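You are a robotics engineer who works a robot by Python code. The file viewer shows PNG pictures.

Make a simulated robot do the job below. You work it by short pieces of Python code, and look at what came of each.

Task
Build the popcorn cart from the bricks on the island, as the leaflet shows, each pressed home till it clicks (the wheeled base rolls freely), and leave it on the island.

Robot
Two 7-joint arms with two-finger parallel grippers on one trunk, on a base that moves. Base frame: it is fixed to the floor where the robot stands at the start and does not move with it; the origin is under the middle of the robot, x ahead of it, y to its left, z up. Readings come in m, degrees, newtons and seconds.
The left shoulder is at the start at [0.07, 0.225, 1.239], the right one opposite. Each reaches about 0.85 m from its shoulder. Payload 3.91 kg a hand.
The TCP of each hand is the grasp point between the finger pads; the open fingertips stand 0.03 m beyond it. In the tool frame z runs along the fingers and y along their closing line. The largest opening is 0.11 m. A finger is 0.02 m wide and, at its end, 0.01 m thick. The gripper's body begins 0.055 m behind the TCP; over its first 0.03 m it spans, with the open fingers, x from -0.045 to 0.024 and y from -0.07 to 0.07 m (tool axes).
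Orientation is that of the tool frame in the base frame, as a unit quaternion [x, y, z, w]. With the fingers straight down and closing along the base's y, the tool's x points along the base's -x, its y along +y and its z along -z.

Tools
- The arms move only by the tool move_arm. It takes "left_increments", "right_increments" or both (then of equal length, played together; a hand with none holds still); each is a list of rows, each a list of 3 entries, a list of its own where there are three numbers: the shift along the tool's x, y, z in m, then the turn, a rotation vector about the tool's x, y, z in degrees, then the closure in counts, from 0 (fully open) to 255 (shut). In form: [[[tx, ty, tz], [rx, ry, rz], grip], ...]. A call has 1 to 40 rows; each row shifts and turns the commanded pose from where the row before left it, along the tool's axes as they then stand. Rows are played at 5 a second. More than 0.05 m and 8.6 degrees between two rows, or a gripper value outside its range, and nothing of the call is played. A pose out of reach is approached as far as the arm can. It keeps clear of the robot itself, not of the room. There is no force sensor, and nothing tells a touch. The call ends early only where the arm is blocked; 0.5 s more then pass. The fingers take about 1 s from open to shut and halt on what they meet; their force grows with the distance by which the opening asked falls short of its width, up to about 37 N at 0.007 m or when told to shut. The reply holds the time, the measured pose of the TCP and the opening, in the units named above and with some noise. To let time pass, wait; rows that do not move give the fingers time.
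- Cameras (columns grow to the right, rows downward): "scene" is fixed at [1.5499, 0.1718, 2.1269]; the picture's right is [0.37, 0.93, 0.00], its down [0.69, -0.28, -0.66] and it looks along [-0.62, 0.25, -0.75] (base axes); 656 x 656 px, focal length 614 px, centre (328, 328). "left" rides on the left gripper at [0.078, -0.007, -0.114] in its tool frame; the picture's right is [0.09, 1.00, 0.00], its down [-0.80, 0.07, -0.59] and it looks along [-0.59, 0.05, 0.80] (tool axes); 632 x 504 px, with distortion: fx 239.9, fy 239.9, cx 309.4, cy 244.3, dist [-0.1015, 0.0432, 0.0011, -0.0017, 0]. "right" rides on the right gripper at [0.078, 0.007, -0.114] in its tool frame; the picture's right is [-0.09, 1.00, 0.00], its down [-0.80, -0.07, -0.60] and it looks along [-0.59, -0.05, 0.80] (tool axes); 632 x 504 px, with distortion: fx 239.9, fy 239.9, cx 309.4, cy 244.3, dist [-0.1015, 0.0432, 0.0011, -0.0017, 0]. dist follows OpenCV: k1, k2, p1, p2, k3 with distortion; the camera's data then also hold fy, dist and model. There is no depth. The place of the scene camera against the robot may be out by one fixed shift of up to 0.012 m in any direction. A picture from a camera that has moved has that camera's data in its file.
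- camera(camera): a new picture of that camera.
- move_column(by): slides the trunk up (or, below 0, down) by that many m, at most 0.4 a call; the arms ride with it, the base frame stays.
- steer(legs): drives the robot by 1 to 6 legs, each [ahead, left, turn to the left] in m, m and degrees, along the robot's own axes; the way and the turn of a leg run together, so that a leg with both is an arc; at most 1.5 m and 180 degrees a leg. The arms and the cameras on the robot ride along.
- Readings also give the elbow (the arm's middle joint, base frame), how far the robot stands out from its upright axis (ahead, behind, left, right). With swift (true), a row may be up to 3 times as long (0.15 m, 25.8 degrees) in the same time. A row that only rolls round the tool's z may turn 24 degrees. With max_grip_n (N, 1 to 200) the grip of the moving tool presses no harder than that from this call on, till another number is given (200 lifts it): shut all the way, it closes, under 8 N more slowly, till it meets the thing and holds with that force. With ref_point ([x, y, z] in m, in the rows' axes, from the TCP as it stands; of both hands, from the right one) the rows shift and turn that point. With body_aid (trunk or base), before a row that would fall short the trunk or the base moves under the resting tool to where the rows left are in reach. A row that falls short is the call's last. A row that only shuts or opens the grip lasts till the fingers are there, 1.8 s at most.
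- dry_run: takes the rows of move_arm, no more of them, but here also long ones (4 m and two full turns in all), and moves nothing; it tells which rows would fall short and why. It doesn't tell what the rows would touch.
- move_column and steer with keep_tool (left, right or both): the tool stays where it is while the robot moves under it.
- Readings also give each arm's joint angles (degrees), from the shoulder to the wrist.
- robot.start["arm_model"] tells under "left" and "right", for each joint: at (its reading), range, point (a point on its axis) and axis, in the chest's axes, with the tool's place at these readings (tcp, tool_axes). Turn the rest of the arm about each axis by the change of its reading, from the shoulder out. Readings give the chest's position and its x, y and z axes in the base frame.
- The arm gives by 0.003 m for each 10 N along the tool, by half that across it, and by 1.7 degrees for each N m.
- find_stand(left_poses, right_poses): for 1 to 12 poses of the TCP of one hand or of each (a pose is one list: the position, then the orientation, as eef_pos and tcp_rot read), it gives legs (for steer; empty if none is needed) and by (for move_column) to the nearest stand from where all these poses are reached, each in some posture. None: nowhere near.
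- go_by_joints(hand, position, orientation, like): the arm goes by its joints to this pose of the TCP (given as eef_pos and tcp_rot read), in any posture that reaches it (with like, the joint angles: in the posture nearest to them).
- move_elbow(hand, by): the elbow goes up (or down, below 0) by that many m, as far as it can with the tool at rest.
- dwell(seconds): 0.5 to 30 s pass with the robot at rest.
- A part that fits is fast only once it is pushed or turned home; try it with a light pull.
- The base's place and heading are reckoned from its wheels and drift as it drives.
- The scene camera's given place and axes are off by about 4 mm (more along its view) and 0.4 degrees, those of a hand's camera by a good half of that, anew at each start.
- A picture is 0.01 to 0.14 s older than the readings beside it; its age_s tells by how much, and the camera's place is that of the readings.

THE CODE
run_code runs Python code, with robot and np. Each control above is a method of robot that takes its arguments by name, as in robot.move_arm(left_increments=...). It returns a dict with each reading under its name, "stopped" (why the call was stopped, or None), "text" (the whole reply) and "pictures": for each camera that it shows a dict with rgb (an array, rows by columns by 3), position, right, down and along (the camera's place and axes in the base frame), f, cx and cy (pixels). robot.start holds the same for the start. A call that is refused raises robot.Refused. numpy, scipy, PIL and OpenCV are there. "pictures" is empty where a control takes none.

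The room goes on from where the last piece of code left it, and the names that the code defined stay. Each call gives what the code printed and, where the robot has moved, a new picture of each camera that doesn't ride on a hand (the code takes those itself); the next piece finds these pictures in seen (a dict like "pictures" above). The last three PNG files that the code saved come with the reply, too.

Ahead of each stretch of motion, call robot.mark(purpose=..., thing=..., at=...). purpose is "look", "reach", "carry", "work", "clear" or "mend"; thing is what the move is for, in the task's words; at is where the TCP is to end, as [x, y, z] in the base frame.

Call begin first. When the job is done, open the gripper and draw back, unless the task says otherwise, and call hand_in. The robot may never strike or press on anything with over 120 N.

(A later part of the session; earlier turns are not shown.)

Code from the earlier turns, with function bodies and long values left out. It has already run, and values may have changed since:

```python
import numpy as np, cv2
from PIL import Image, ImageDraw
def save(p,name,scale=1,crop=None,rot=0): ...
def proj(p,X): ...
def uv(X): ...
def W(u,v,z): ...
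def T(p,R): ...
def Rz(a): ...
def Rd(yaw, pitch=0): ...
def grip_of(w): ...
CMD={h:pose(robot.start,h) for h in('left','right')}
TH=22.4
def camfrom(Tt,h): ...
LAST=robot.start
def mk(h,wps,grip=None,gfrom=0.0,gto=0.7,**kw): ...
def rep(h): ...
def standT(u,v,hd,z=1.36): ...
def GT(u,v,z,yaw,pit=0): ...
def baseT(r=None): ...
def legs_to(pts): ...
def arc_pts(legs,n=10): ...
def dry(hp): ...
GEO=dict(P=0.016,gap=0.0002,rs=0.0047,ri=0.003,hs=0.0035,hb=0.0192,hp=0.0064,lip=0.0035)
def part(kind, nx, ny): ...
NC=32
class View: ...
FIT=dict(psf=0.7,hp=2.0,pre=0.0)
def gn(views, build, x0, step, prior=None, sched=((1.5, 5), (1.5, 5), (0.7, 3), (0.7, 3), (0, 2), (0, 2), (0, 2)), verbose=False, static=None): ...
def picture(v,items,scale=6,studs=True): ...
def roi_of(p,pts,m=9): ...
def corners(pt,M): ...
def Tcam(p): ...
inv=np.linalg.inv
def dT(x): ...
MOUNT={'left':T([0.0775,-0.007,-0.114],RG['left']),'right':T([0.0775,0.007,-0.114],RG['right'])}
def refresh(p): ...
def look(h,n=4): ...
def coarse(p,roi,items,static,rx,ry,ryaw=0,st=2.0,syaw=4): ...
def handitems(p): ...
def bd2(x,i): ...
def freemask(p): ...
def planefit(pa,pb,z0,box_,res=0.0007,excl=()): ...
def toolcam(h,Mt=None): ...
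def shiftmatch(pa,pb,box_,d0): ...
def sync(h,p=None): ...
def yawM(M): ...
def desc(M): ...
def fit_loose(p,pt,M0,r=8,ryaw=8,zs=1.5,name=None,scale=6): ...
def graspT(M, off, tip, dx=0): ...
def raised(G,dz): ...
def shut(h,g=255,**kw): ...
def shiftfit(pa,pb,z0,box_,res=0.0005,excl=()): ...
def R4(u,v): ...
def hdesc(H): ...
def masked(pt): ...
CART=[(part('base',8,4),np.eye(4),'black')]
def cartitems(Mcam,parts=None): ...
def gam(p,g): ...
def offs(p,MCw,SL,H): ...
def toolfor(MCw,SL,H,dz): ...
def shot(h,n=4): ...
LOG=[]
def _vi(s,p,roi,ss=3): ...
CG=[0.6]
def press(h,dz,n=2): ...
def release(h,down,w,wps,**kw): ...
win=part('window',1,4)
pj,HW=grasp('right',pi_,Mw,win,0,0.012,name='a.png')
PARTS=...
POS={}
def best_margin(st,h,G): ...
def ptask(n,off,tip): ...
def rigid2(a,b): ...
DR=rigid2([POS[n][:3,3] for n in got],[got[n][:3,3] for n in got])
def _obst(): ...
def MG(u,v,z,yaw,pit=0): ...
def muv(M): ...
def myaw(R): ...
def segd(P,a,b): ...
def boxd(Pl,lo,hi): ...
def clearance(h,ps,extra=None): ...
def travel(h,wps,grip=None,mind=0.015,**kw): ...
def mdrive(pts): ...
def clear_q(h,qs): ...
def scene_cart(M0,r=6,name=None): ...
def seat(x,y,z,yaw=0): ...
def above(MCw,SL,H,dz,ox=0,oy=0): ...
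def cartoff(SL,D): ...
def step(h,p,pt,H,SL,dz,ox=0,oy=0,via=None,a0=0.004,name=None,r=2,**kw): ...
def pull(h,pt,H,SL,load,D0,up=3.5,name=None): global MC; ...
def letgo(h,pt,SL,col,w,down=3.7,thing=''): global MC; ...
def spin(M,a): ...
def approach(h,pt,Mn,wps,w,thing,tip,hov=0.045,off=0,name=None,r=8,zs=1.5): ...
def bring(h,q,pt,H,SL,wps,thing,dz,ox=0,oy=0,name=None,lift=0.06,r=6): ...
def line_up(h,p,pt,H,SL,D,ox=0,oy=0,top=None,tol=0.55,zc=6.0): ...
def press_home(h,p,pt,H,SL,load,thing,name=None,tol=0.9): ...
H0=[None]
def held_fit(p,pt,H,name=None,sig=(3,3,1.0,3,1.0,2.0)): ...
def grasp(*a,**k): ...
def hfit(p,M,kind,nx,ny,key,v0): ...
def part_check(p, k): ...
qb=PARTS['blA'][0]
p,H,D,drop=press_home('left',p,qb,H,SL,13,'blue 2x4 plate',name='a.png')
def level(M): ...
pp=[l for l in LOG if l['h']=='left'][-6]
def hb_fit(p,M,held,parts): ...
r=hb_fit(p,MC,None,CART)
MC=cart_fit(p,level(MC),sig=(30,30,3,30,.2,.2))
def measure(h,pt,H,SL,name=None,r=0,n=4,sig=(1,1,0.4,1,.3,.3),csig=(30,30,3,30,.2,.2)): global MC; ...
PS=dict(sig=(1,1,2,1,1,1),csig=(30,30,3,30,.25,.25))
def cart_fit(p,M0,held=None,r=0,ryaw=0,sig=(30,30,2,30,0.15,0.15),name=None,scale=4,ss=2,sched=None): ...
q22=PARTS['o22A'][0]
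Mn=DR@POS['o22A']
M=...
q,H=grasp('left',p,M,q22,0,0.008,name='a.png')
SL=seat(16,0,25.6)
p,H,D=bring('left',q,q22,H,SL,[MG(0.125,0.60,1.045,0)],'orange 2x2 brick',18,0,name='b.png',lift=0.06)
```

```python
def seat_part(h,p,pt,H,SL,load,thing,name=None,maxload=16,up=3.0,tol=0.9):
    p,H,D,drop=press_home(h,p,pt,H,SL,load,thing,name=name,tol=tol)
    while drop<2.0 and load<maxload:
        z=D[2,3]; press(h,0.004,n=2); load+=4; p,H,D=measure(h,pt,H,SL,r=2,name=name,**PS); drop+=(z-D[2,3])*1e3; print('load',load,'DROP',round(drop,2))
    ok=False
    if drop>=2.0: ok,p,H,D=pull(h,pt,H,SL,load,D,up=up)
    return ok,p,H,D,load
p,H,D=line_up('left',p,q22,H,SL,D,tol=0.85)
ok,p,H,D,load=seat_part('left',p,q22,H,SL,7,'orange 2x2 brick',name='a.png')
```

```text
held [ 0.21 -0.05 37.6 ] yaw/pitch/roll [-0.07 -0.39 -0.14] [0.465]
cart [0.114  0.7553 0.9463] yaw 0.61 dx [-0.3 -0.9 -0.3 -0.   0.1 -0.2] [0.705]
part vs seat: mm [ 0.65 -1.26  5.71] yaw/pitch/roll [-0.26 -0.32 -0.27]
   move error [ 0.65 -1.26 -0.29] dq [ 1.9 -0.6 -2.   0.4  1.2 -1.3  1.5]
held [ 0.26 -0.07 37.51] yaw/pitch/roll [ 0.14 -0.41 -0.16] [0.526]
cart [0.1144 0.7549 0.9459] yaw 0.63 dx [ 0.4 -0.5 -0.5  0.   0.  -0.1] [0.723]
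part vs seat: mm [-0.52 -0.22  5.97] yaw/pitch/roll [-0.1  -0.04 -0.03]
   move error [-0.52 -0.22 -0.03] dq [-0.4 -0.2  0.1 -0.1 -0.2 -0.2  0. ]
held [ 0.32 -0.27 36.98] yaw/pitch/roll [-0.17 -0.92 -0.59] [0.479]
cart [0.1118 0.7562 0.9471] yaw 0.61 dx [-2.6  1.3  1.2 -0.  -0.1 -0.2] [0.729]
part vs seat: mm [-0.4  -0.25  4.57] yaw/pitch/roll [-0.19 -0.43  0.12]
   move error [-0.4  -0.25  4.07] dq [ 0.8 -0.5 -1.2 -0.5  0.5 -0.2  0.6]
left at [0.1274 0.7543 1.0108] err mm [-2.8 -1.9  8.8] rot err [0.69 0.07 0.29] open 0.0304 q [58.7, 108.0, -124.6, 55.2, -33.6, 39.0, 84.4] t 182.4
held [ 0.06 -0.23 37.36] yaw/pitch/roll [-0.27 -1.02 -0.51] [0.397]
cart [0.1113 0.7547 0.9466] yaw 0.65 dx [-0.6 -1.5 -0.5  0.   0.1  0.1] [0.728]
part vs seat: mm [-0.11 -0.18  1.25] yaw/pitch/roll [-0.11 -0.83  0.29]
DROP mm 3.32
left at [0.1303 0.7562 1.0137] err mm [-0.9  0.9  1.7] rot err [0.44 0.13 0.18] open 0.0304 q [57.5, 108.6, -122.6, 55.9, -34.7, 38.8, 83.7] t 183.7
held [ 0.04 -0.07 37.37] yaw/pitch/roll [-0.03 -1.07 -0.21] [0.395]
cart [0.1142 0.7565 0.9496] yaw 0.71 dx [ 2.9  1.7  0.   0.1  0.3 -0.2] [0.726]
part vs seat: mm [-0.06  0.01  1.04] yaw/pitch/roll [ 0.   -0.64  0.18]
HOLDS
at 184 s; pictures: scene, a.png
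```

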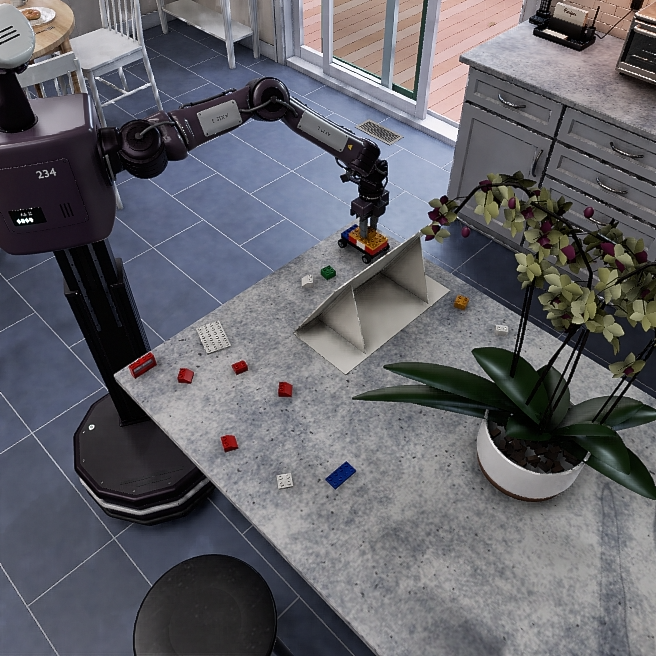

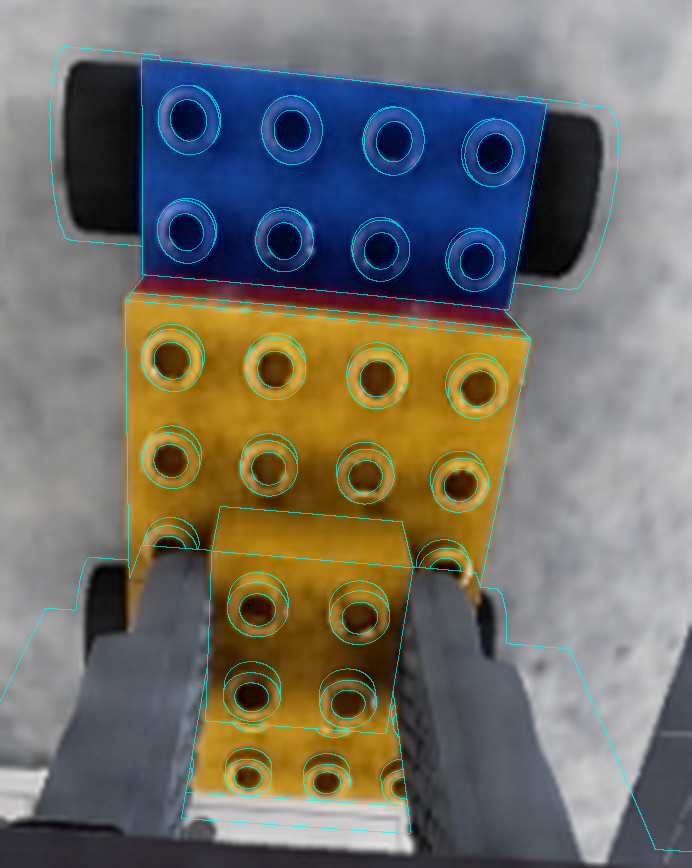

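```python
p=letgo('left',q22,SL,'orange',0.054,down=3.4,thing='orange 2x2 brick'); part_check(p,len(CART)-1)
Bm=inv(DR)@baseT(); c=uv(Bm[:3,3])[0]; hd=yawM(Bm)-TH; print(c,hd,LAST['chest position'])
tasks=dict(w22=ptask('w22',0,.001),w22h=ptask('w22',0,.06),mid=GT(.15,.36,1.05,-10),mid2=GT(.13,.5,1.07,-5),cart=GT(.13,.78,1.025,0),winA=ptask('winA',0,.012),winAh=ptask('winA',0,.07),cartw=GT(.16,.78,1.06,0),blB=ptask('blB',-90,.001),roof=GT(.13,.78,1.09,-90))
print(' '*24,' '.join('%9s'%k for k in tasks))
for (u,v,a,z) in[(c[0],c[1],hd,1.33),(c[0],c[1],hd,1.30),(c[0],c[1],hd,1.27),(-0.205,0.04,-28,1.39),(-0.205,0.04,-28,1.35),(-0.21,0.05,-32,1.36),(-0.19,0.0,-30,1.33)]:
    st=standT(u,v,a,z); out=[]
    for k,G in tasks.items():
        m,q=best_margin(st,'left',G); out.append('%3d/%4d '%(m,q[3]) if q is not None else '     none')
    print('%5.2f %5.2f %4d %5.2f   '%(u,v,a,z),' '.join(out))
```

```text
cart [0.114  0.7551 0.9467] yaw 0.79 dx [-0.2 -1.4  0.   0.1  0.2  0. ] [0.65]
placed part off its seat [-0.46 -0.08  1.12  0.13] [0.651]
[-0.241   0.0884  0.    ] -28.003645930834082 [0.242, -0.0043, 1.3968]
                               w22      w22h       mid      mid2      cart      winA     winAh     cartw       blB      roof
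-0.24  0.09  -28  1.33         none      none   6/ 137    9/ 123   37/  59   12/ 131    6/ 137   35/  56       none  31/  61 
-0.24  0.09  -28  1.30         none      none   4/ 139    7/ 124   34/  61    8/ 135    3/ 140   32/  57       none  28/  61 
-0.24  0.09  -28  1.27         none      none   3/ 140    5/ 124   31/  60    5/ 138    1/ 142   29/  57       none  25/  60 
-0.20  0.04  -28  1.39     19/  21   20/  39   10/ 133    9/ 120    5/  42   12/ 131    3/ 140   21/  43       none  28/  45 
-0.20  0.04  -28  1.35     21/  35   18/  44    7/ 136    3/ 119   21/  46    6/ 137       none  33/  44       none  32/  45 
-0.21  0.05  -32  1.36     21/  38   18/  47    7/ 136    5/ 120   11/  41    7/ 136       none  21/  41       none  29/  41 
-0.19  0.00  -30  1.33     21/  53   16/  58    3/ 134    8/ 113       none      none      none      none      none  12/  32
at 185 s; pictures: scene
```

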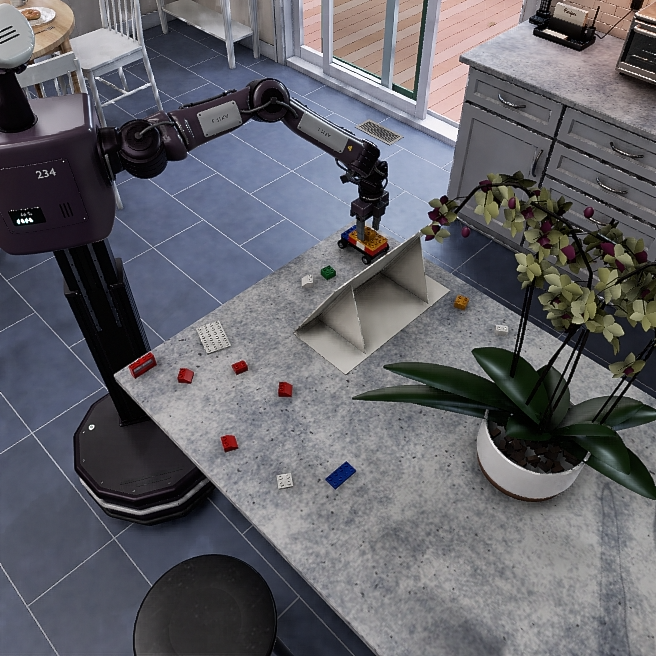

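```python
qw=PARTS['w22'][0]; Mn=DR@POS['w22']
B0=baseT(); B1=DR@T(W(-0.20,0.02,0),Rz(TH-28)); G=B0@inv(B1)@graspT(Mn,0,0.04)
robot.mark(purpose='reach',thing='white 2x2 plate',at=graspT(Mn,0,0.001)[:3,3].tolist())
travel('left',[raised(CMD['left'],0.04),MG(0.125,0.62,1.045,-3),MG(0.155,0.36,1.025,-15),raised(G,0.025),G],grip=grip_of(0.054),blend=0.04)
mdrive([(-0.20,0.02,-28)]); rep('left')
p=look('left'); M=fit_loose(p,qw,Mn,r=8,ryaw=4,name='a.png'); print(hdesc(inv(p['tool'])@M))
```

```text
rows 24 clear (np.float64(0.087), np.float64(0.021), np.float64(0.0), array([ 74.,  31., -88.,  26., -75.,  -1.,  80.]))
left at [0.4758 0.1514 0.9864] err mm [-1.   0.7  1.7] rot err [ 0.1  -0.12  0.13] open 0.0544 q [73.4, 34.7, -85.3, 31.5, -75.6, -3.0, 81.6] t 190.8
robot at [-0.2007 -0.0046] heading -27.9 t 192.5
map [-0.2008  0.0212  0.    ] yaw -28.10
left at [0.5217 0.0805 0.9868] err mm [4.9 0.4 2.1] rot err [ 0.22 -0.13  0.23] open 0.0544 q [73.4, 34.9, -85.3, 31.9, -75.6, -3.1, 81.7] t 192.5
fit [0.5173 0.0783 0.9165] yaw -32.87 dx [ 1.72 -3.46  1.82 -0.7 ] sg [0.09 0.04 0.21 0.13] [0.826]
[ 2.52 -4.42 70.27] yaw/pitch/roll [-0.85 -0.03 -0.16]
at 193 s; pictures: scene, a.png
```

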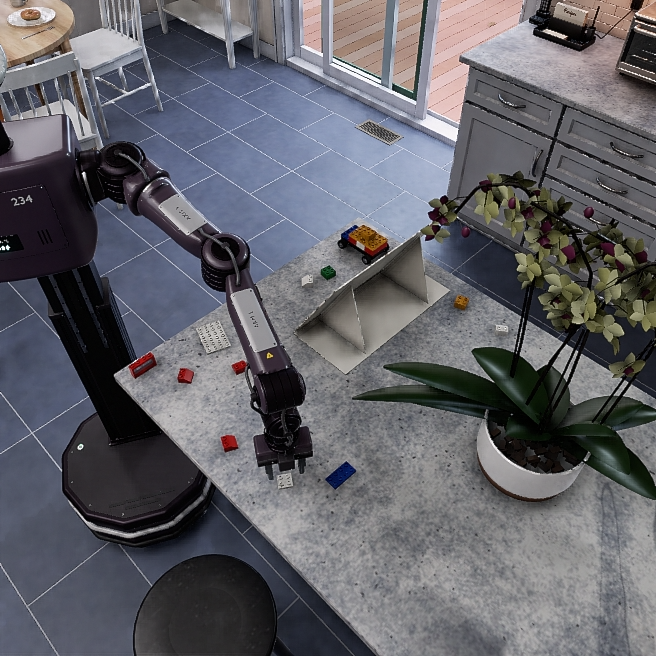

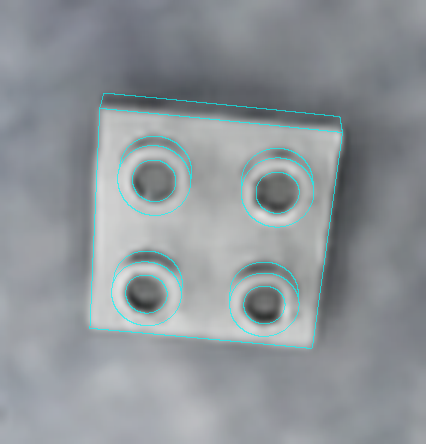

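```python
q,H=grasp('left',p,M,qw,0,0.0003,name='a.png')
assert 0.028<LAST['left_opening']<0.034
sync('left',q); B=baseT(); robot.mark(purpose='carry',thing='white 2x2 plate',at=(DR@np.r_[W(0.13,0.78,1.025),1])[:3].tolist())
travel('left',[raised(CMD['left'],0.06),B@T([0.44,0.08,1.09],Rd(-35))],blend=0.04)
pts=[(-0.345,0.20,2),(-0.335,0.45,40)]
print(np.array([muv(b)[:2] for b in arc_pts(legs_to([(u,v-0.026,a) for u,v,a in pts]),4)]).round(2).tolist())
mdrive(pts); rep('left'); rep('right')
pl=look('left'); pr=look('right'); save(pl,'b.png',1.5); save(pr,'c.png',1.5)
```

```text
left at [0.5172 0.0807 0.9468] err mm [-1.   2.1 -0. ] rot err [-0.02 -0.23  0.03] open 0.0305 q [69.8, 30.4, -86.2, 24.6, -71.0, -1.2, 78.2] t 194.8
fit [0.518  0.08   0.9167] yaw -32.68 dx [ 0.82 -0.09  0.17  0.19] sg [0.16 0.06 0.28 0.17] [0.601]
in hand [-0.82 -0.09 30.11] yaw/pitch/roll [0.17 0.31 0.02]
rows 13 clear (np.float64(0.174), np.float64(0.125), np.float64(0.0), array([ 89.,  28., -97., 102., -83.,  -2., 129.]))
left at [ 0.2236 -0.1389  1.0891] err mm [-1.9 -0.3 -0.9] rot err [-0.14  0.29  0.15] open 0.0305 q [103.2, 24.7, -113.8, 105.2, -69.1, 6.9, 134.3] t 198.4
[[-0.23, 0.07], [-0.26, 0.12], [-0.3, 0.16], [-0.34, 0.2], [-0.33, 0.26], [-0.32, 0.32], [-0.32, 0.39], [-0.33, 0.45]]
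robot at [-0.3422  0.4382] heading 40.8 t 202.7
map [-0.3407  0.4645  0.    ] yaw 40.60
left at [-0.0602  0.7796  1.0895] err mm [ 3.6 -5.7 -0.5] rot err [-0.33 -0.08 -0.18] open 0.0305 q [103.2, 24.8, -113.9, 105.2, -69.1, 6.9, 134.2] t 202.7
right at [0.163  0.3172 1.0785] err mm [-1.8 -7.1 -1.5] rot err [ 0.04  0.11 -0.4 ] open 0.0626 q [104.8, 99.9, -114.1, 123.0, -83.1, -7.3, 33.4] t 202.7
at 203 s; pictures: scene, a.png, b.png, c.png
```

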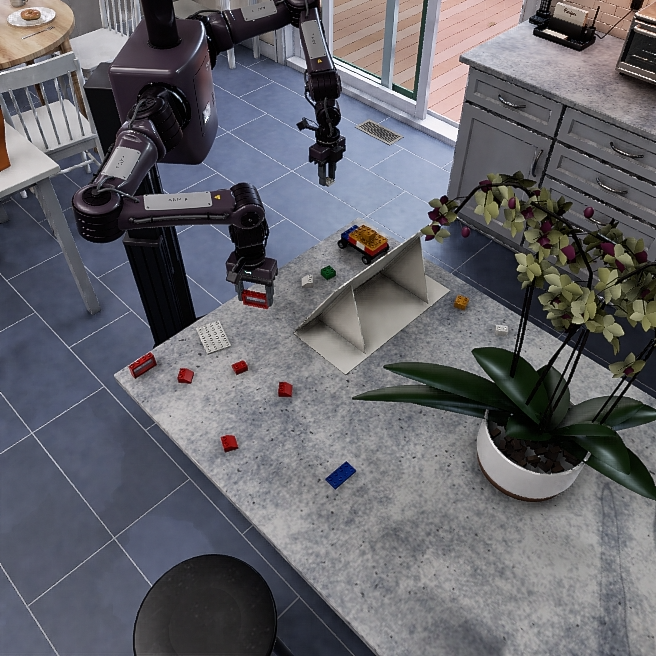

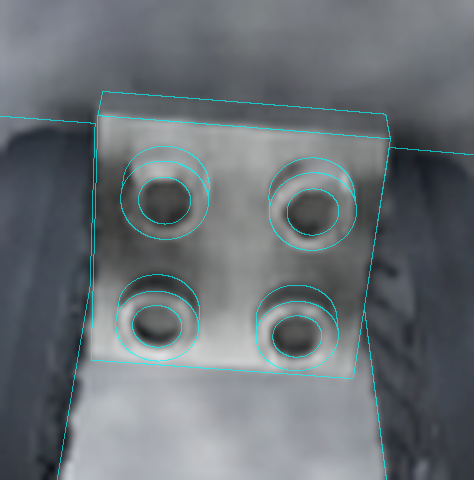

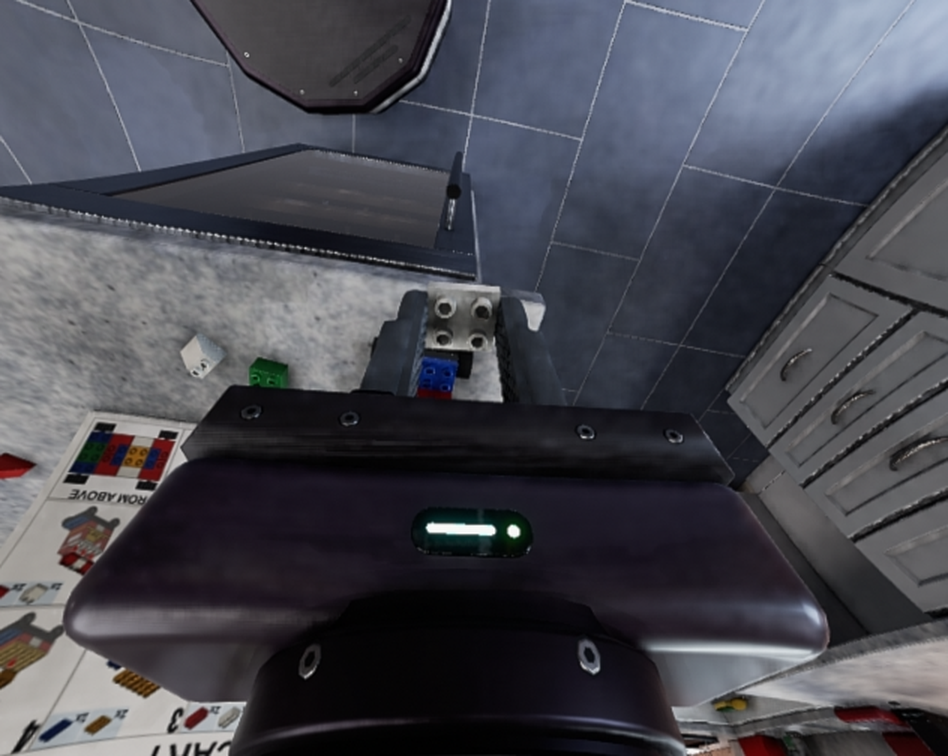

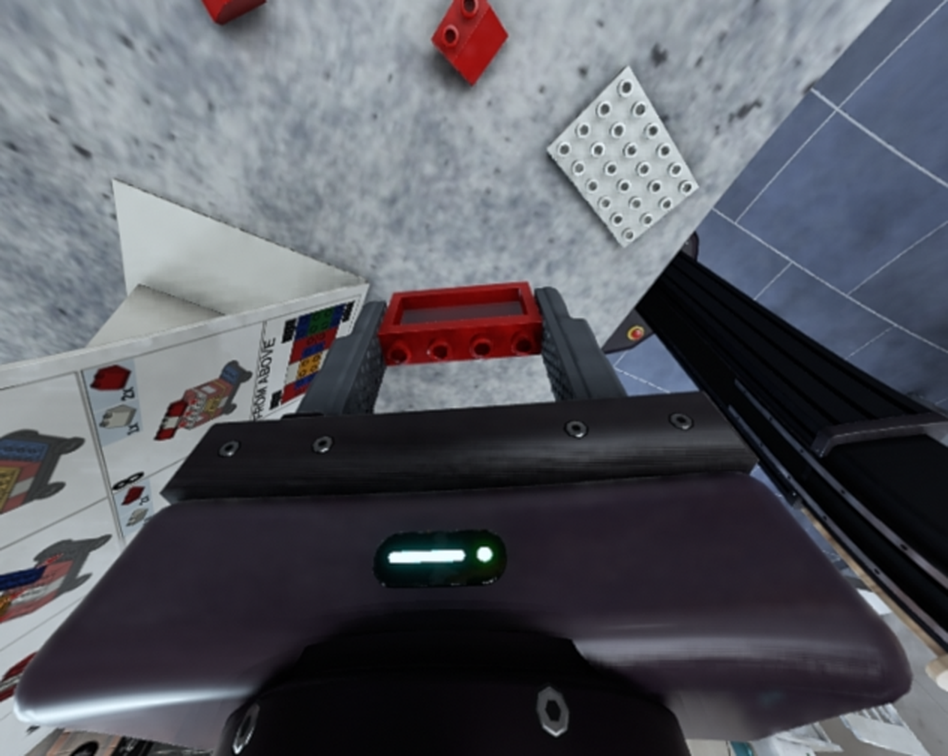

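```python
MCm=inv(DR)@level(MC); print('cart in map',desc(MCm))
got={}
for n,pp in(('w46',pr),('s2',pr),('wsA',pl)):
    print(n,end=' '); got[n]=fit_loose(pp,PARTS[n][0],DR@POS[n],r=14,ryaw=0,zs=0.3)
DR=rigid2([POS[n][:3,3] for n in got],[got[n][:3,3] for n in got]); print('robot',desc(inv(DR)@baseT()))
MC=DR@MCm; SL=seat(16,0,44.8); sync('left',pl)
G=above(MC,SL,H,20); robot.mark(purpose='carry',thing='white 2x2 plate',at=above(MC,SL,H,0)[:3,3].tolist())
travel('left',[raised(G,0.025),G],blend=0.03)
p,H,D=measure('left',qw,H,SL,r=8,name='a.png')
```

```text
cart in map [0.1166 0.7798 0.9467] yaw 0.58
w46 fit [0.0812 0.2269 0.9147] yaw -18.59 dx [-2.09  6.04  0.01  0.14] sg [0.03 0.03 0.08 0.03] [0.87]
s2 fit [0.2069 0.2129 0.9148] yaw -14.95 dx [-1.41  5.    0.08  2.35] sg [0.06 0.06 0.24 0.21] [0.638]
wsA fit [0.1049 0.5403 0.9145] yaw 46.38 dx [ 6.44  3.8  -0.22 -1.86] sg [0.14 0.24 0.23 0.6 ] [0.647]
res mm [[-0.0, 0.2], [-0.5, 0.6], [0.5, -0.7]] rot -0.1
robot [-0.3418  0.4557  0.    ] yaw 40.90
rows 8 clear (np.float64(0.158), np.float64(0.102), np.float64(0.0), array([  91.,  -17., -125.,   39.,  -66.,   27.,  111.]))
left at [0.1327 0.7625 1.0411] err mm [ 0.5  1.1 -0.5] rot err [-0.01 -0.16  0.02] open 0.0305 q [90.9, -15.8, -124.0, 40.5, -66.1, 25.7, 111.6] t 205.3
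held [-0.94 -0.   30.03] yaw/pitch/roll [ 0.03  0.02 -0.1 ] [0.615]
cart [0.1116 0.7632 0.9478] yaw 0.76 dx [-5.2  1.8  1.1  0.3  0.  -0.3] [0.709]
part vs seat: mm [ 6.42 -1.   18.36] yaw/pitch/roll [-0.33 -0.04 -0.24]
at 205 s; pictures: scene, a.png
```

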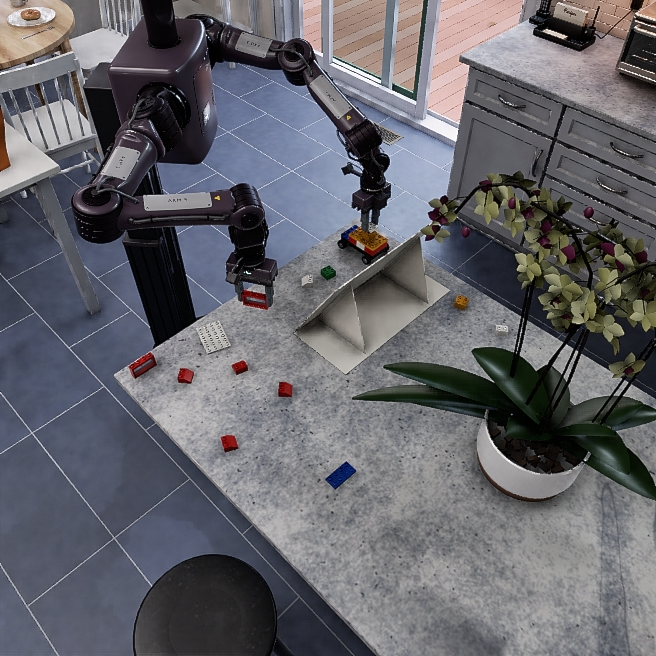

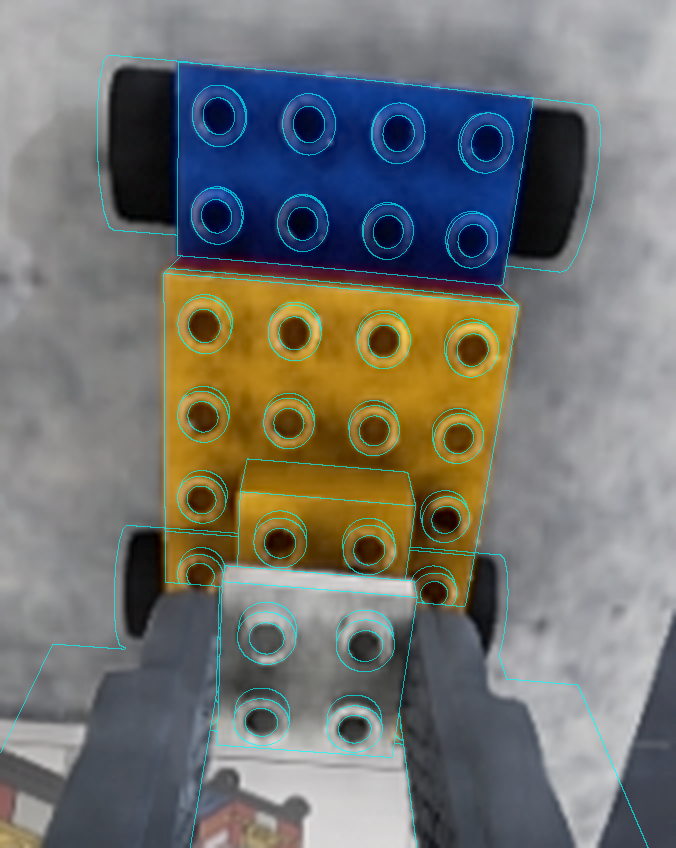

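```python
def part_check(p,k,held=None):
    pt,S,_=CART[k]; Ci=inv(Tcam(p)); rest=[c for i,c in enumerate(CART) if i!=k%len(CART)]
    St=handitems(p)+([(masked(held[0]),inv(MOUNT[p['hand']])@held[1],0)] if held else [])
    FIT['gam']=1.0; roi=np.array(roi_of(p,np.concatenate([corners(a,MC@M) for a,M,_ in CART]))); roi[3]=min(roi[3],275); v=View(p,roi,ss=2)
    bd=lambda x,i=0:cartitems(Ci@MC@dT(x[:4]),rest+[(pt,S@T([0,0,x[4]*1e-3],np.eye(3)),'')])
    x,sg,info=gn([v],bd,[0,0,0,0,1.0],[.2,.2,.4,.2,.4],static=lambda i:St,sched=((0.7,3),)*2+((0,2),)*3); FIT['gam']=1.4; print('part',k,CART[k][2],'height over its seat %.2f +- %.2f'%(x[4],sg[4]),info)
for k in(5,7): part_check(p,k,(qw,H))
p,H,D=line_up('left',p,qw,H,SL,D,tol=0.85)
ok,p,H,D,load=seat_part('left',p,qw,H,SL,7,'white 2x2 plate',name='a.png')
```

```text
part 5 orange height over its seat 0.50 +- 0.14 [0.711]
part 7 orange height over its seat 0.13 +- 0.22 [0.712]
held [-0.97 -0.01 30.36] yaw/pitch/roll [ 0.01  0.51 -0.01] [0.673]
cart [0.1096 0.7623 0.9479] yaw 0.90 dx [-2.  -0.9  0.1  0.1 -0.   0.1] [0.689]
part vs seat: mm [-0.74 -0.5   6.53] yaw/pitch/roll [-0.52  0.18 -0.08]
   move error [-0.74 -0.5   0.53] dq [-0.9  1.7  0.8  2.5  0.8 -2.3  0.7]
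held [-1.06 -0.05 30.49] yaw/pitch/roll [-0.1   0.66 -0.26] [0.637]
cart [0.1108 0.7639 0.9473] yaw 0.80 dx [ 1.2  1.6 -0.6 -0.1  0.1  0. ] [0.701]
part vs seat: mm [-0.74 -0.1   4.5 ] yaw/pitch/roll [-0.14 -0.15 -0.09]
   move error [-0.74 -0.1   4.  ] dq [-0.5 -0.2 -0.1 -0.6  0.3 -0.4  0.2]
left at [0.1268 0.7638 1.0241] err mm [1.7 1.9 8. ] rot err [ 0.33 -0.18  0.02] open 0.0305 q [88.7, -15.4, -124.1, 40.3, -64.9, 23.7, 112.0] t 208.2
held [-0.88 -0.08 30.22] yaw/pitch/roll [-0.18  0.49 -0.43] [0.623]
cart [0.1129 0.7639 0.9475] yaw 0.86 dx [ 2.  -0.1  0.2  0.1  0.2 -0. ] [0.685]
part vs seat: mm [-0.78 -0.    1.57] yaw/pitch/roll [-0.08 -0.23 -0.32]
DROP mm 2.93
left at [0.1256 0.7631 1.0254] err mm [ 0.9  0.8 -0.7] rot err [0.18 0.02 0.02] open 0.0305 q [89.4, -14.5, -123.1, 42.1, -65.3, 22.8, 112.4] t 209.5
held [-0.85 -0.08 30.19] yaw/pitch/roll [-0.23  0.5  -0.33] [0.621]
cart [0.1115 0.763  0.9487] yaw 0.80 dx [-1.4 -0.9 -1.8 -0.1 -0.   0.2] [0.695]
part vs seat: mm [-0.86 -0.07  1.77] yaw/pitch/roll [-0.18 -0.17 -0.11]
HOLDS
at 210 s; pictures: scene, a.png
```

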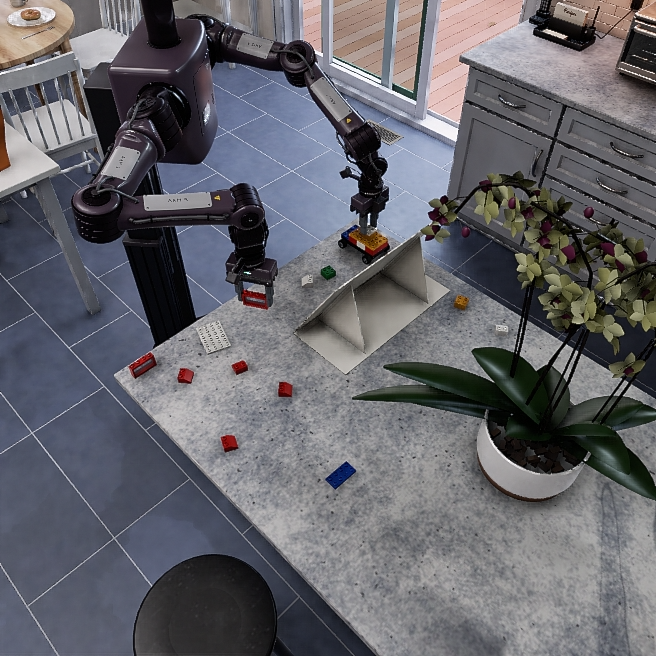

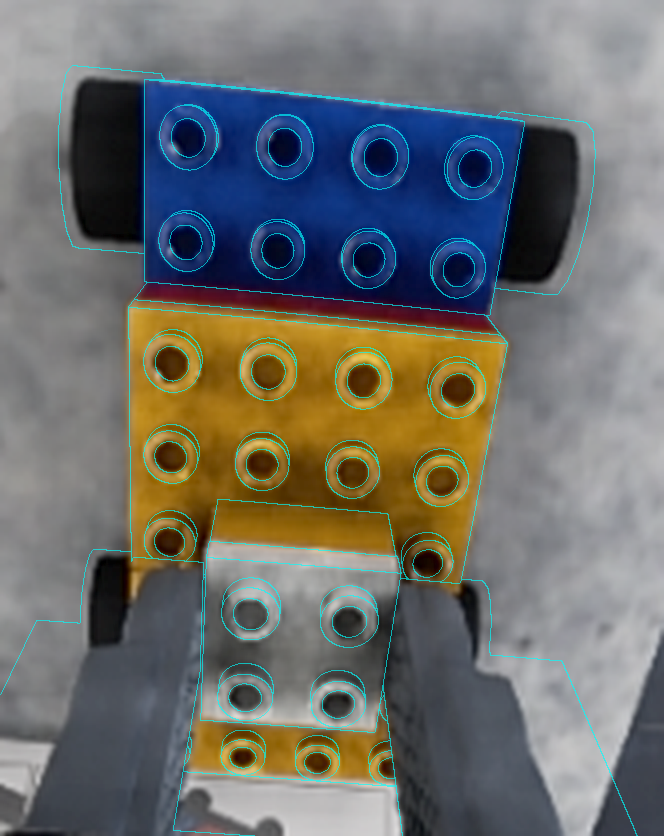

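```python
p=letgo('left',qw,SL,'white',0.054,down=3.0,thing='white 2x2 plate'); part_check(p,-1)
cc=(MC@np.array([0.01,0,0.05,1]))[:3]
for (u,v,z,yw_,pit) in[(-0.03,0.96,1.08,-50,50),(-0.02,0.97,1.07,-53,55),(-0.05,0.94,1.08,-42,50),(-0.04,0.96,1.10,-48,42)]:
    G=MG(u,v,z,yw_,pit); hp={'left':mk('left',[raised(CMD['left'],0.035),MG(0.06,0.86,1.09,yw_*0.4,pit*0.4),G],grip=0,blend=0.03)}
    print(proj(camfrom(G,'left'),cc),clearance('left',hp['left'][0]),dry(hp))
```

```text
cart [0.1117 0.7647 0.9474] yaw 1.11 dx [ 0.2  1.7  0.7  0.3  0.  -0.1] [0.675]
part -1 white height over its seat 0.33 +- 0.07 [0.679]
[[306.2394 196.3228]] (np.float64(0.159), np.float64(0.103), np.float64(0.0), array([  93.,   47., -124.,   75.,  -24.,   50.,   49.])) every row is in reach
[[305.6722 188.9178]] (np.float64(0.159), np.float64(0.103), np.float64(0.0), array([  88.,   42., -123.,   65.,  -19.,   59.,   48.])) every row is in reach
[[303.601  196.0321]] (np.float64(0.159), np.float64(0.103), np.float64(0.0), array([  93.,   56., -122.,   88.,  -21.,   38.,   55.])) every row is in reach
[[304.7215 207.7013]] (np.float64(0.159), np.float64(0.103), np.float64(0.0), array([ 100.,   49., -125.,   82.,  -32.,   42.,   50.])) every row is in reach
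at 211 s; pictures: scene
```

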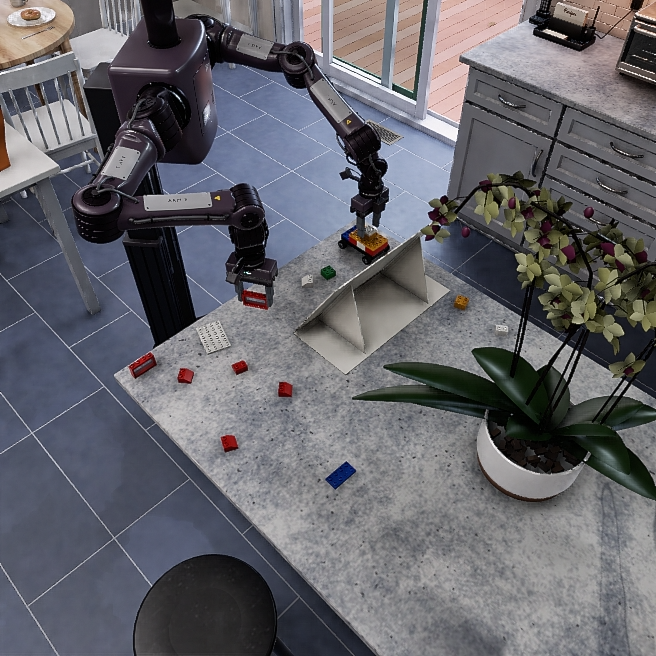

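```python
Gl=MG(-0.025,0.965,1.055,-52,56)
robot.mark(purpose='clear',thing='white 2x2 plate',at=Gl[:3,3].tolist())
travel('left',[raised(CMD['left'],0.035),MG(0.06,0.86,1.085,-20,22),Gl],grip=0,blend=0.03)
pr=look('right'); H0[0]=HW.copy(); H=held_fit(pr,win,HW,sig=(2,2,1,2,.5,1)); sync('right',pr)
SL=seat(-24,0,25.6,180); G=above(MC,SL,H,42)
robot.mark(purpose='carry',thing='window',at=above(MC,SL,H,0)[:3,3].tolist())
travel('right',[MG(0.13,0.45,1.075,140),MG(0.10,0.65,1.075,170),raised(G,0.006),G],blend=0.04)
p,H,D=measure('right',win,H,SL,r=8,name='a.png')
def sideview(name='s.png',model=True,scale=7):
    p=look('left',6); roi=np.array(roi_of(p,np.concatenate([corners(a,MC@M) for a,M,_ in CART]),14)); 
    save(p,name,scale,tuple(int(x) for x in roi),180); return p
ps_=sideview('b.png')
```

```text
rows 13 clear (np.float64(0.159), np.float64(0.103), np.float64(0.0), array([  86.,   43., -122.,   66.,  -16.,   58.,   49.]))
left at [-0.0237  0.943   1.0563] err mm [ 2.2 -3.4  1.3] rot err [0.18 0.23 0.12] open 0.1096 q [87.7, 44.0, -123.8, 68.9, -14.9, 56.4, 51.0] t 214.5
held [-0.04 -0.07 42.95] yaw/pitch/roll [-0.04 -0.01 -0.35] [0.746]
rows 14 clear (np.float64(0.159), np.float64(0.059), np.float64(0.0), array([  95.,    6., -114.,   69.,  -70.,   13.,   13.]))
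right at [0.0882 0.7662 1.056 ] err mm [-0.1  1.9 -1.9] rot err [-0.07  0.16  0.1 ] open 0.0626 q [96.4, 7.1, -115.8, 71.4, -68.1, 13.7, 14.8] t 218.3
held [ 0.18  0.02 42.82] yaw/pitch/roll [-0.14  0.21 -0.09] [0.472]
cart [0.1147 0.7636 0.9484] yaw 1.08 dx [ 3.  -1.1  1.  -0.   0.2  0.2] [0.773]
part vs seat: mm [ 2.58 -3.   39.06] yaw/pitch/roll [0.13 0.4  0.46]
at 218 s; pictures: scene, a.png, b.png
```

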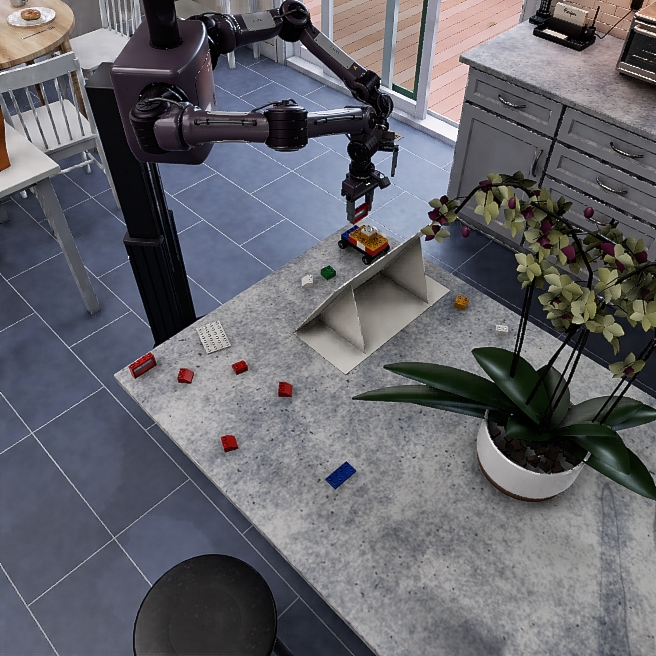

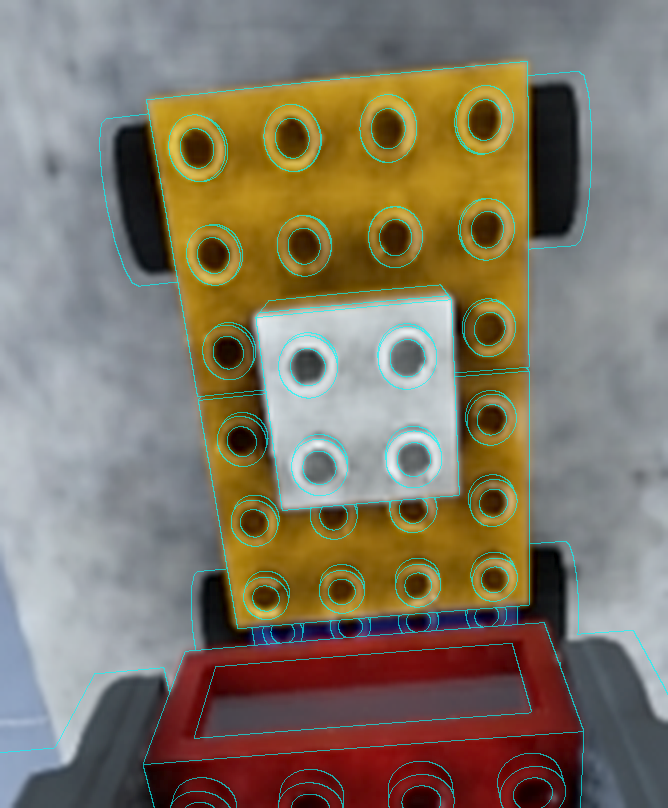

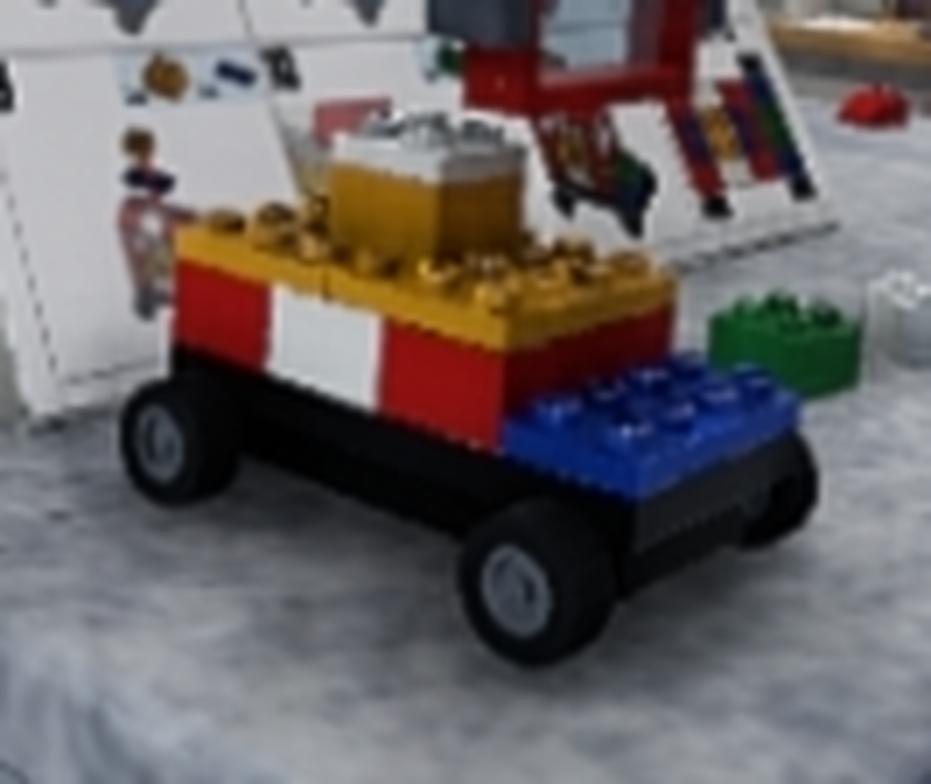

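```python
p,H,D=step('right',p,win,H,SL,7,0,0,via=[(30,0,0)],a0=0.007)
p,H,D=line_up('right',p,win,H,SL,D,tol=0.85)
ok,p,H,D,load=seat_part('right',p,win,H,SL,7,'window',name='a.png')
```

```text
held [ 0.27 -0.17 43.04] yaw/pitch/roll [-0.17  0.54 -0.34] [0.583]
cart [0.1124 0.7643 0.949 ] yaw 1.08 dx [-2.2  0.7  0.6 -0.   0.3  0.2] [0.754]
part vs seat: mm [ 1.78 -0.26  6.87] yaw/pitch/roll [ 0.17  0.37 -0.05]
   move error [-1.78  0.26 -0.13] dq [-3.6 -0.3 -1.3 -1.8  2.8 -1.8 -1. ]
held [ 0.2  -0.34 43.06] yaw/pitch/roll [-0.32  0.44 -0.52] [0.584]
cart [0.1131 0.7629 0.9477] yaw 1.03 dx [ 0.6 -1.4 -1.4 -0.   0.2  0.3] [0.745]
part vs seat: mm [-0.97 -0.14  6.86] yaw/pitch/roll [-0.51  0.34 -0.22]
   move error [0.97 0.14 0.86] dq [ 0.   0.1  0.  -0.5 -0.2  0.1  0.1]
held [ 0.22 -0.21 43.08] yaw/pitch/roll [-0.18  0.5  -0.36] [0.585]
cart [0.1121 0.7635 0.9481] yaw 0.98 dx [-0.9  0.6  0.5 -0.   0.3  0.2] [0.745]
part vs seat: mm [-0.12  0.6   5.79] yaw/pitch/roll [ 0.17 -0.51  0.13]
   move error [ 0.12 -0.6  -0.21] dq [-0.2  0.  -0.1 -0.4  0.2  0.8 -0.9]
held [ 0.24 -0.24 43.23] yaw/pitch/roll [-0.23  0.72 -0.44] [0.579]
cart [0.1127 0.7635 0.9478] yaw 0.89 dx [ 0.5  0.  -0.4 -0.1  0.3  0.4] [0.769]
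part vs seat: mm [-0.01  0.68  3.16] yaw/pitch/roll [ 0.2   0.67 -0.01]
   move error [ 0.01 -0.68  2.66] dq [-0.2 -0.2 -0.1  0.3  0.2 -1.1  0.4]
right at [0.0908 0.7629 1.0201] err mm [ 2.   1.  10.2] rot err [ 0.27 -0.45  0.2 ] open 0.0626 q [92.0, 6.2, -117.5, 67.7, -65.1, 12.0, 12.9] t 223.1
held [ 0.35 -0.26 43.13] yaw/pitch/roll [-0.31  0.83 -0.54] [0.573]
cart [0.1149 0.764  0.9485] yaw 0.95 dx [ 2.2  0.4  0.7  0.1 -0.1  0.1] [0.764]
part vs seat: mm [-0.09  0.52  2.84] yaw/pitch/roll [ 0.04  0.76 -0.59]
DROP mm 0.32
right at [0.0903 0.764  1.0149] err mm [1.1 1.8 9. ] rot err [ 0.38 -0.43  0.2 ] open 0.0626 q [91.6, 6.1, -117.6, 67.5, -64.7, 11.7, 12.9] t 223.8
held [ 0.72 -0.49 42.41] yaw/pitch/roll [-0.68  1.24 -0.68] [0.56]
cart [0.1143 0.7643 0.948 ] yaw 1.16 dx [-0.5  0.3 -0.5  0.2 -0.1  0.1] [0.768]
part vs seat: mm [-0.58 -0.73 -1.14] yaw/pitch/roll [-0.54  1.18 -0.8 ]
load 11 DROP 4.3
right at [0.0882 0.7623 1.0188] err mm [-0.2 -0.6 -1.1] rot err [-0.   -0.28  0.09] open 0.0626 q [92.2, 6.5, -117.1, 68.6, -65.5, 11.9, 13.3] t 225.2
held [ 0.59 -0.59 42.81] yaw/pitch/roll [-0.69  1.47 -0.7 ] [0.577]
cart [0.1117 0.7621 0.9517] yaw 1.29 dx [-2.6 -2.1  0.7  0.1 -0.5  0.6] [0.766]
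part vs seat: mm [-0.46 -0.9  -1.53] yaw/pitch/roll [-0.61  1.58 -0.93]
HOLDS
at 225 s; pictures: scene, a.png
```

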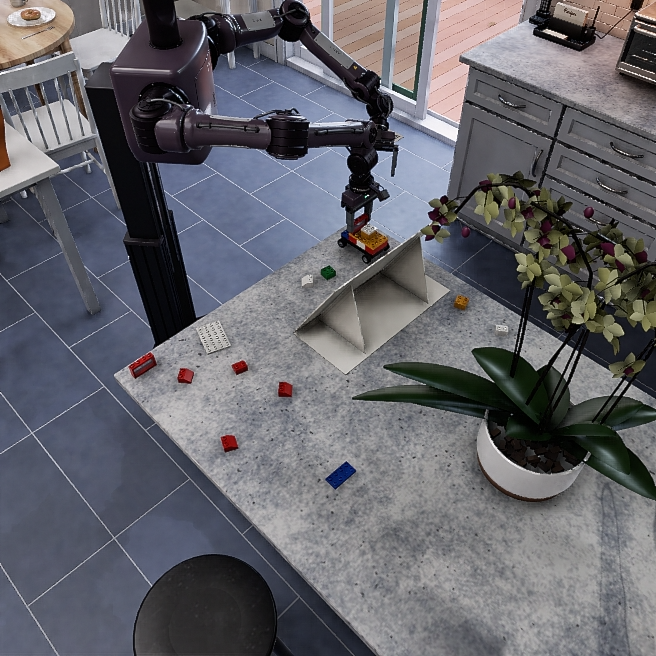

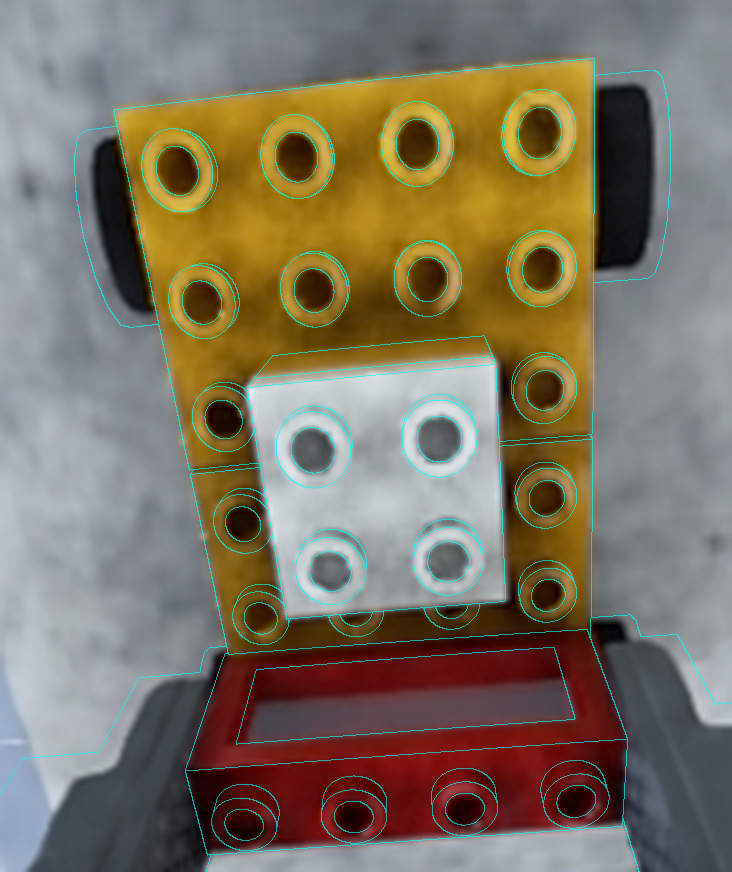

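```python
p=letgo('right',win,SL,'red',0.084,down=3.0,thing='window'); part_check(p,-1)
Mn=spin(DR@POS['winA'],180)
p,M=approach('right',win,Mn,[raised(CMD['right'],0.05),MG(0.11,0.62,1.07,180),MG(0.12,0.40,1.04,180),MG(0.10,0.18,1.03,180)],0.084,'window',0.012,hov=0.058)
ps_=sideview('b.png')
q,H=grasp('right',p,M,win,0,0.012,name='a.png')
SL=seat(56,0,25.6,180)
p,H,D=bring('right',q,win,H,SL,[MG(0.11,0.2,1.04,180),MG(0.14,0.42,1.06,180),MG(0.165,0.64,1.07,181)],'window',42,0,name='c.png',lift=0.06)
```

```text
cart [0.1136 0.7626 0.9473] yaw 0.50 dx [ 1.9  0.4  0.6 -0.8 -0.  -0.5] [0.744]
part -1 red height over its seat -0.41 +- 0.05 [0.76]
rows 22 clear (np.float64(0.168), np.float64(0.104), np.float64(0.0), array([  83.,  145., -117.,  112.,  -59.,   -5.,  -85.]))
right at [0.0439 0.0417 1.0002] err mm [-1.6  0.7 -2.5] rot err [0.11 0.02 0.26] open 0.0835 q [68.1, 138.8, -118.0, 113.8, -44.6, -0.2, -78.9] t 231.9
fit [0.0447 0.042  0.9159] yaw -179.74 dx [ 0.36 -1.63  1.23  0.33] sg [0.06 0.03 0.13 0.08] [0.772]
right at [0.0457 0.0406 0.9577] err mm [ 1.5 -0.9 -0.2] rot err [-0.09 -0.13 -0.29] open 0.0627 q [68.1, 131.2, -126.0, 109.2, -35.7, -1.4, -77.1] t 234.5
fit [0.0448 0.0405 0.915 ] yaw -179.76 dx [ 0.88  0.04 -0.97 -0.02] sg [0.07 0.05 0.11 0.06] [0.687]
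in hand [-0.88  0.05 42.73] yaw/pitch/roll [ 0.27  0.01 -0.08]
rows 22 clear (np.float64(0.133), np.float64(0.07), np.float64(0.0), array([ 85.,   7., -98.,  46., -81.,   2., -10.]))
right at [0.1658 0.7642 1.059 ] err mm [-3.9 -0.6  0.9] rot err [0.25 0.07 0.21] open 0.0627 q [93.6, 7.8, -115.4, 56.7, -70.4, 15.9, 1.1] t 240.1
held [-1.04 -0.   43.15] yaw/pitch/roll [0.36 0.23 0.03] [0.321]
cart [0.1131 0.7637 0.947 ] yaw 0.32 dx [-0.5  1.1 -0.3 -0.2  0.1 -0.2] [0.82]
part vs seat: mm [ 3.86 -0.29 43.02] yaw/pitch/roll [0.41 0.39 0.05]
at 240 s; pictures: scene, b.png, a.png, c.png
```

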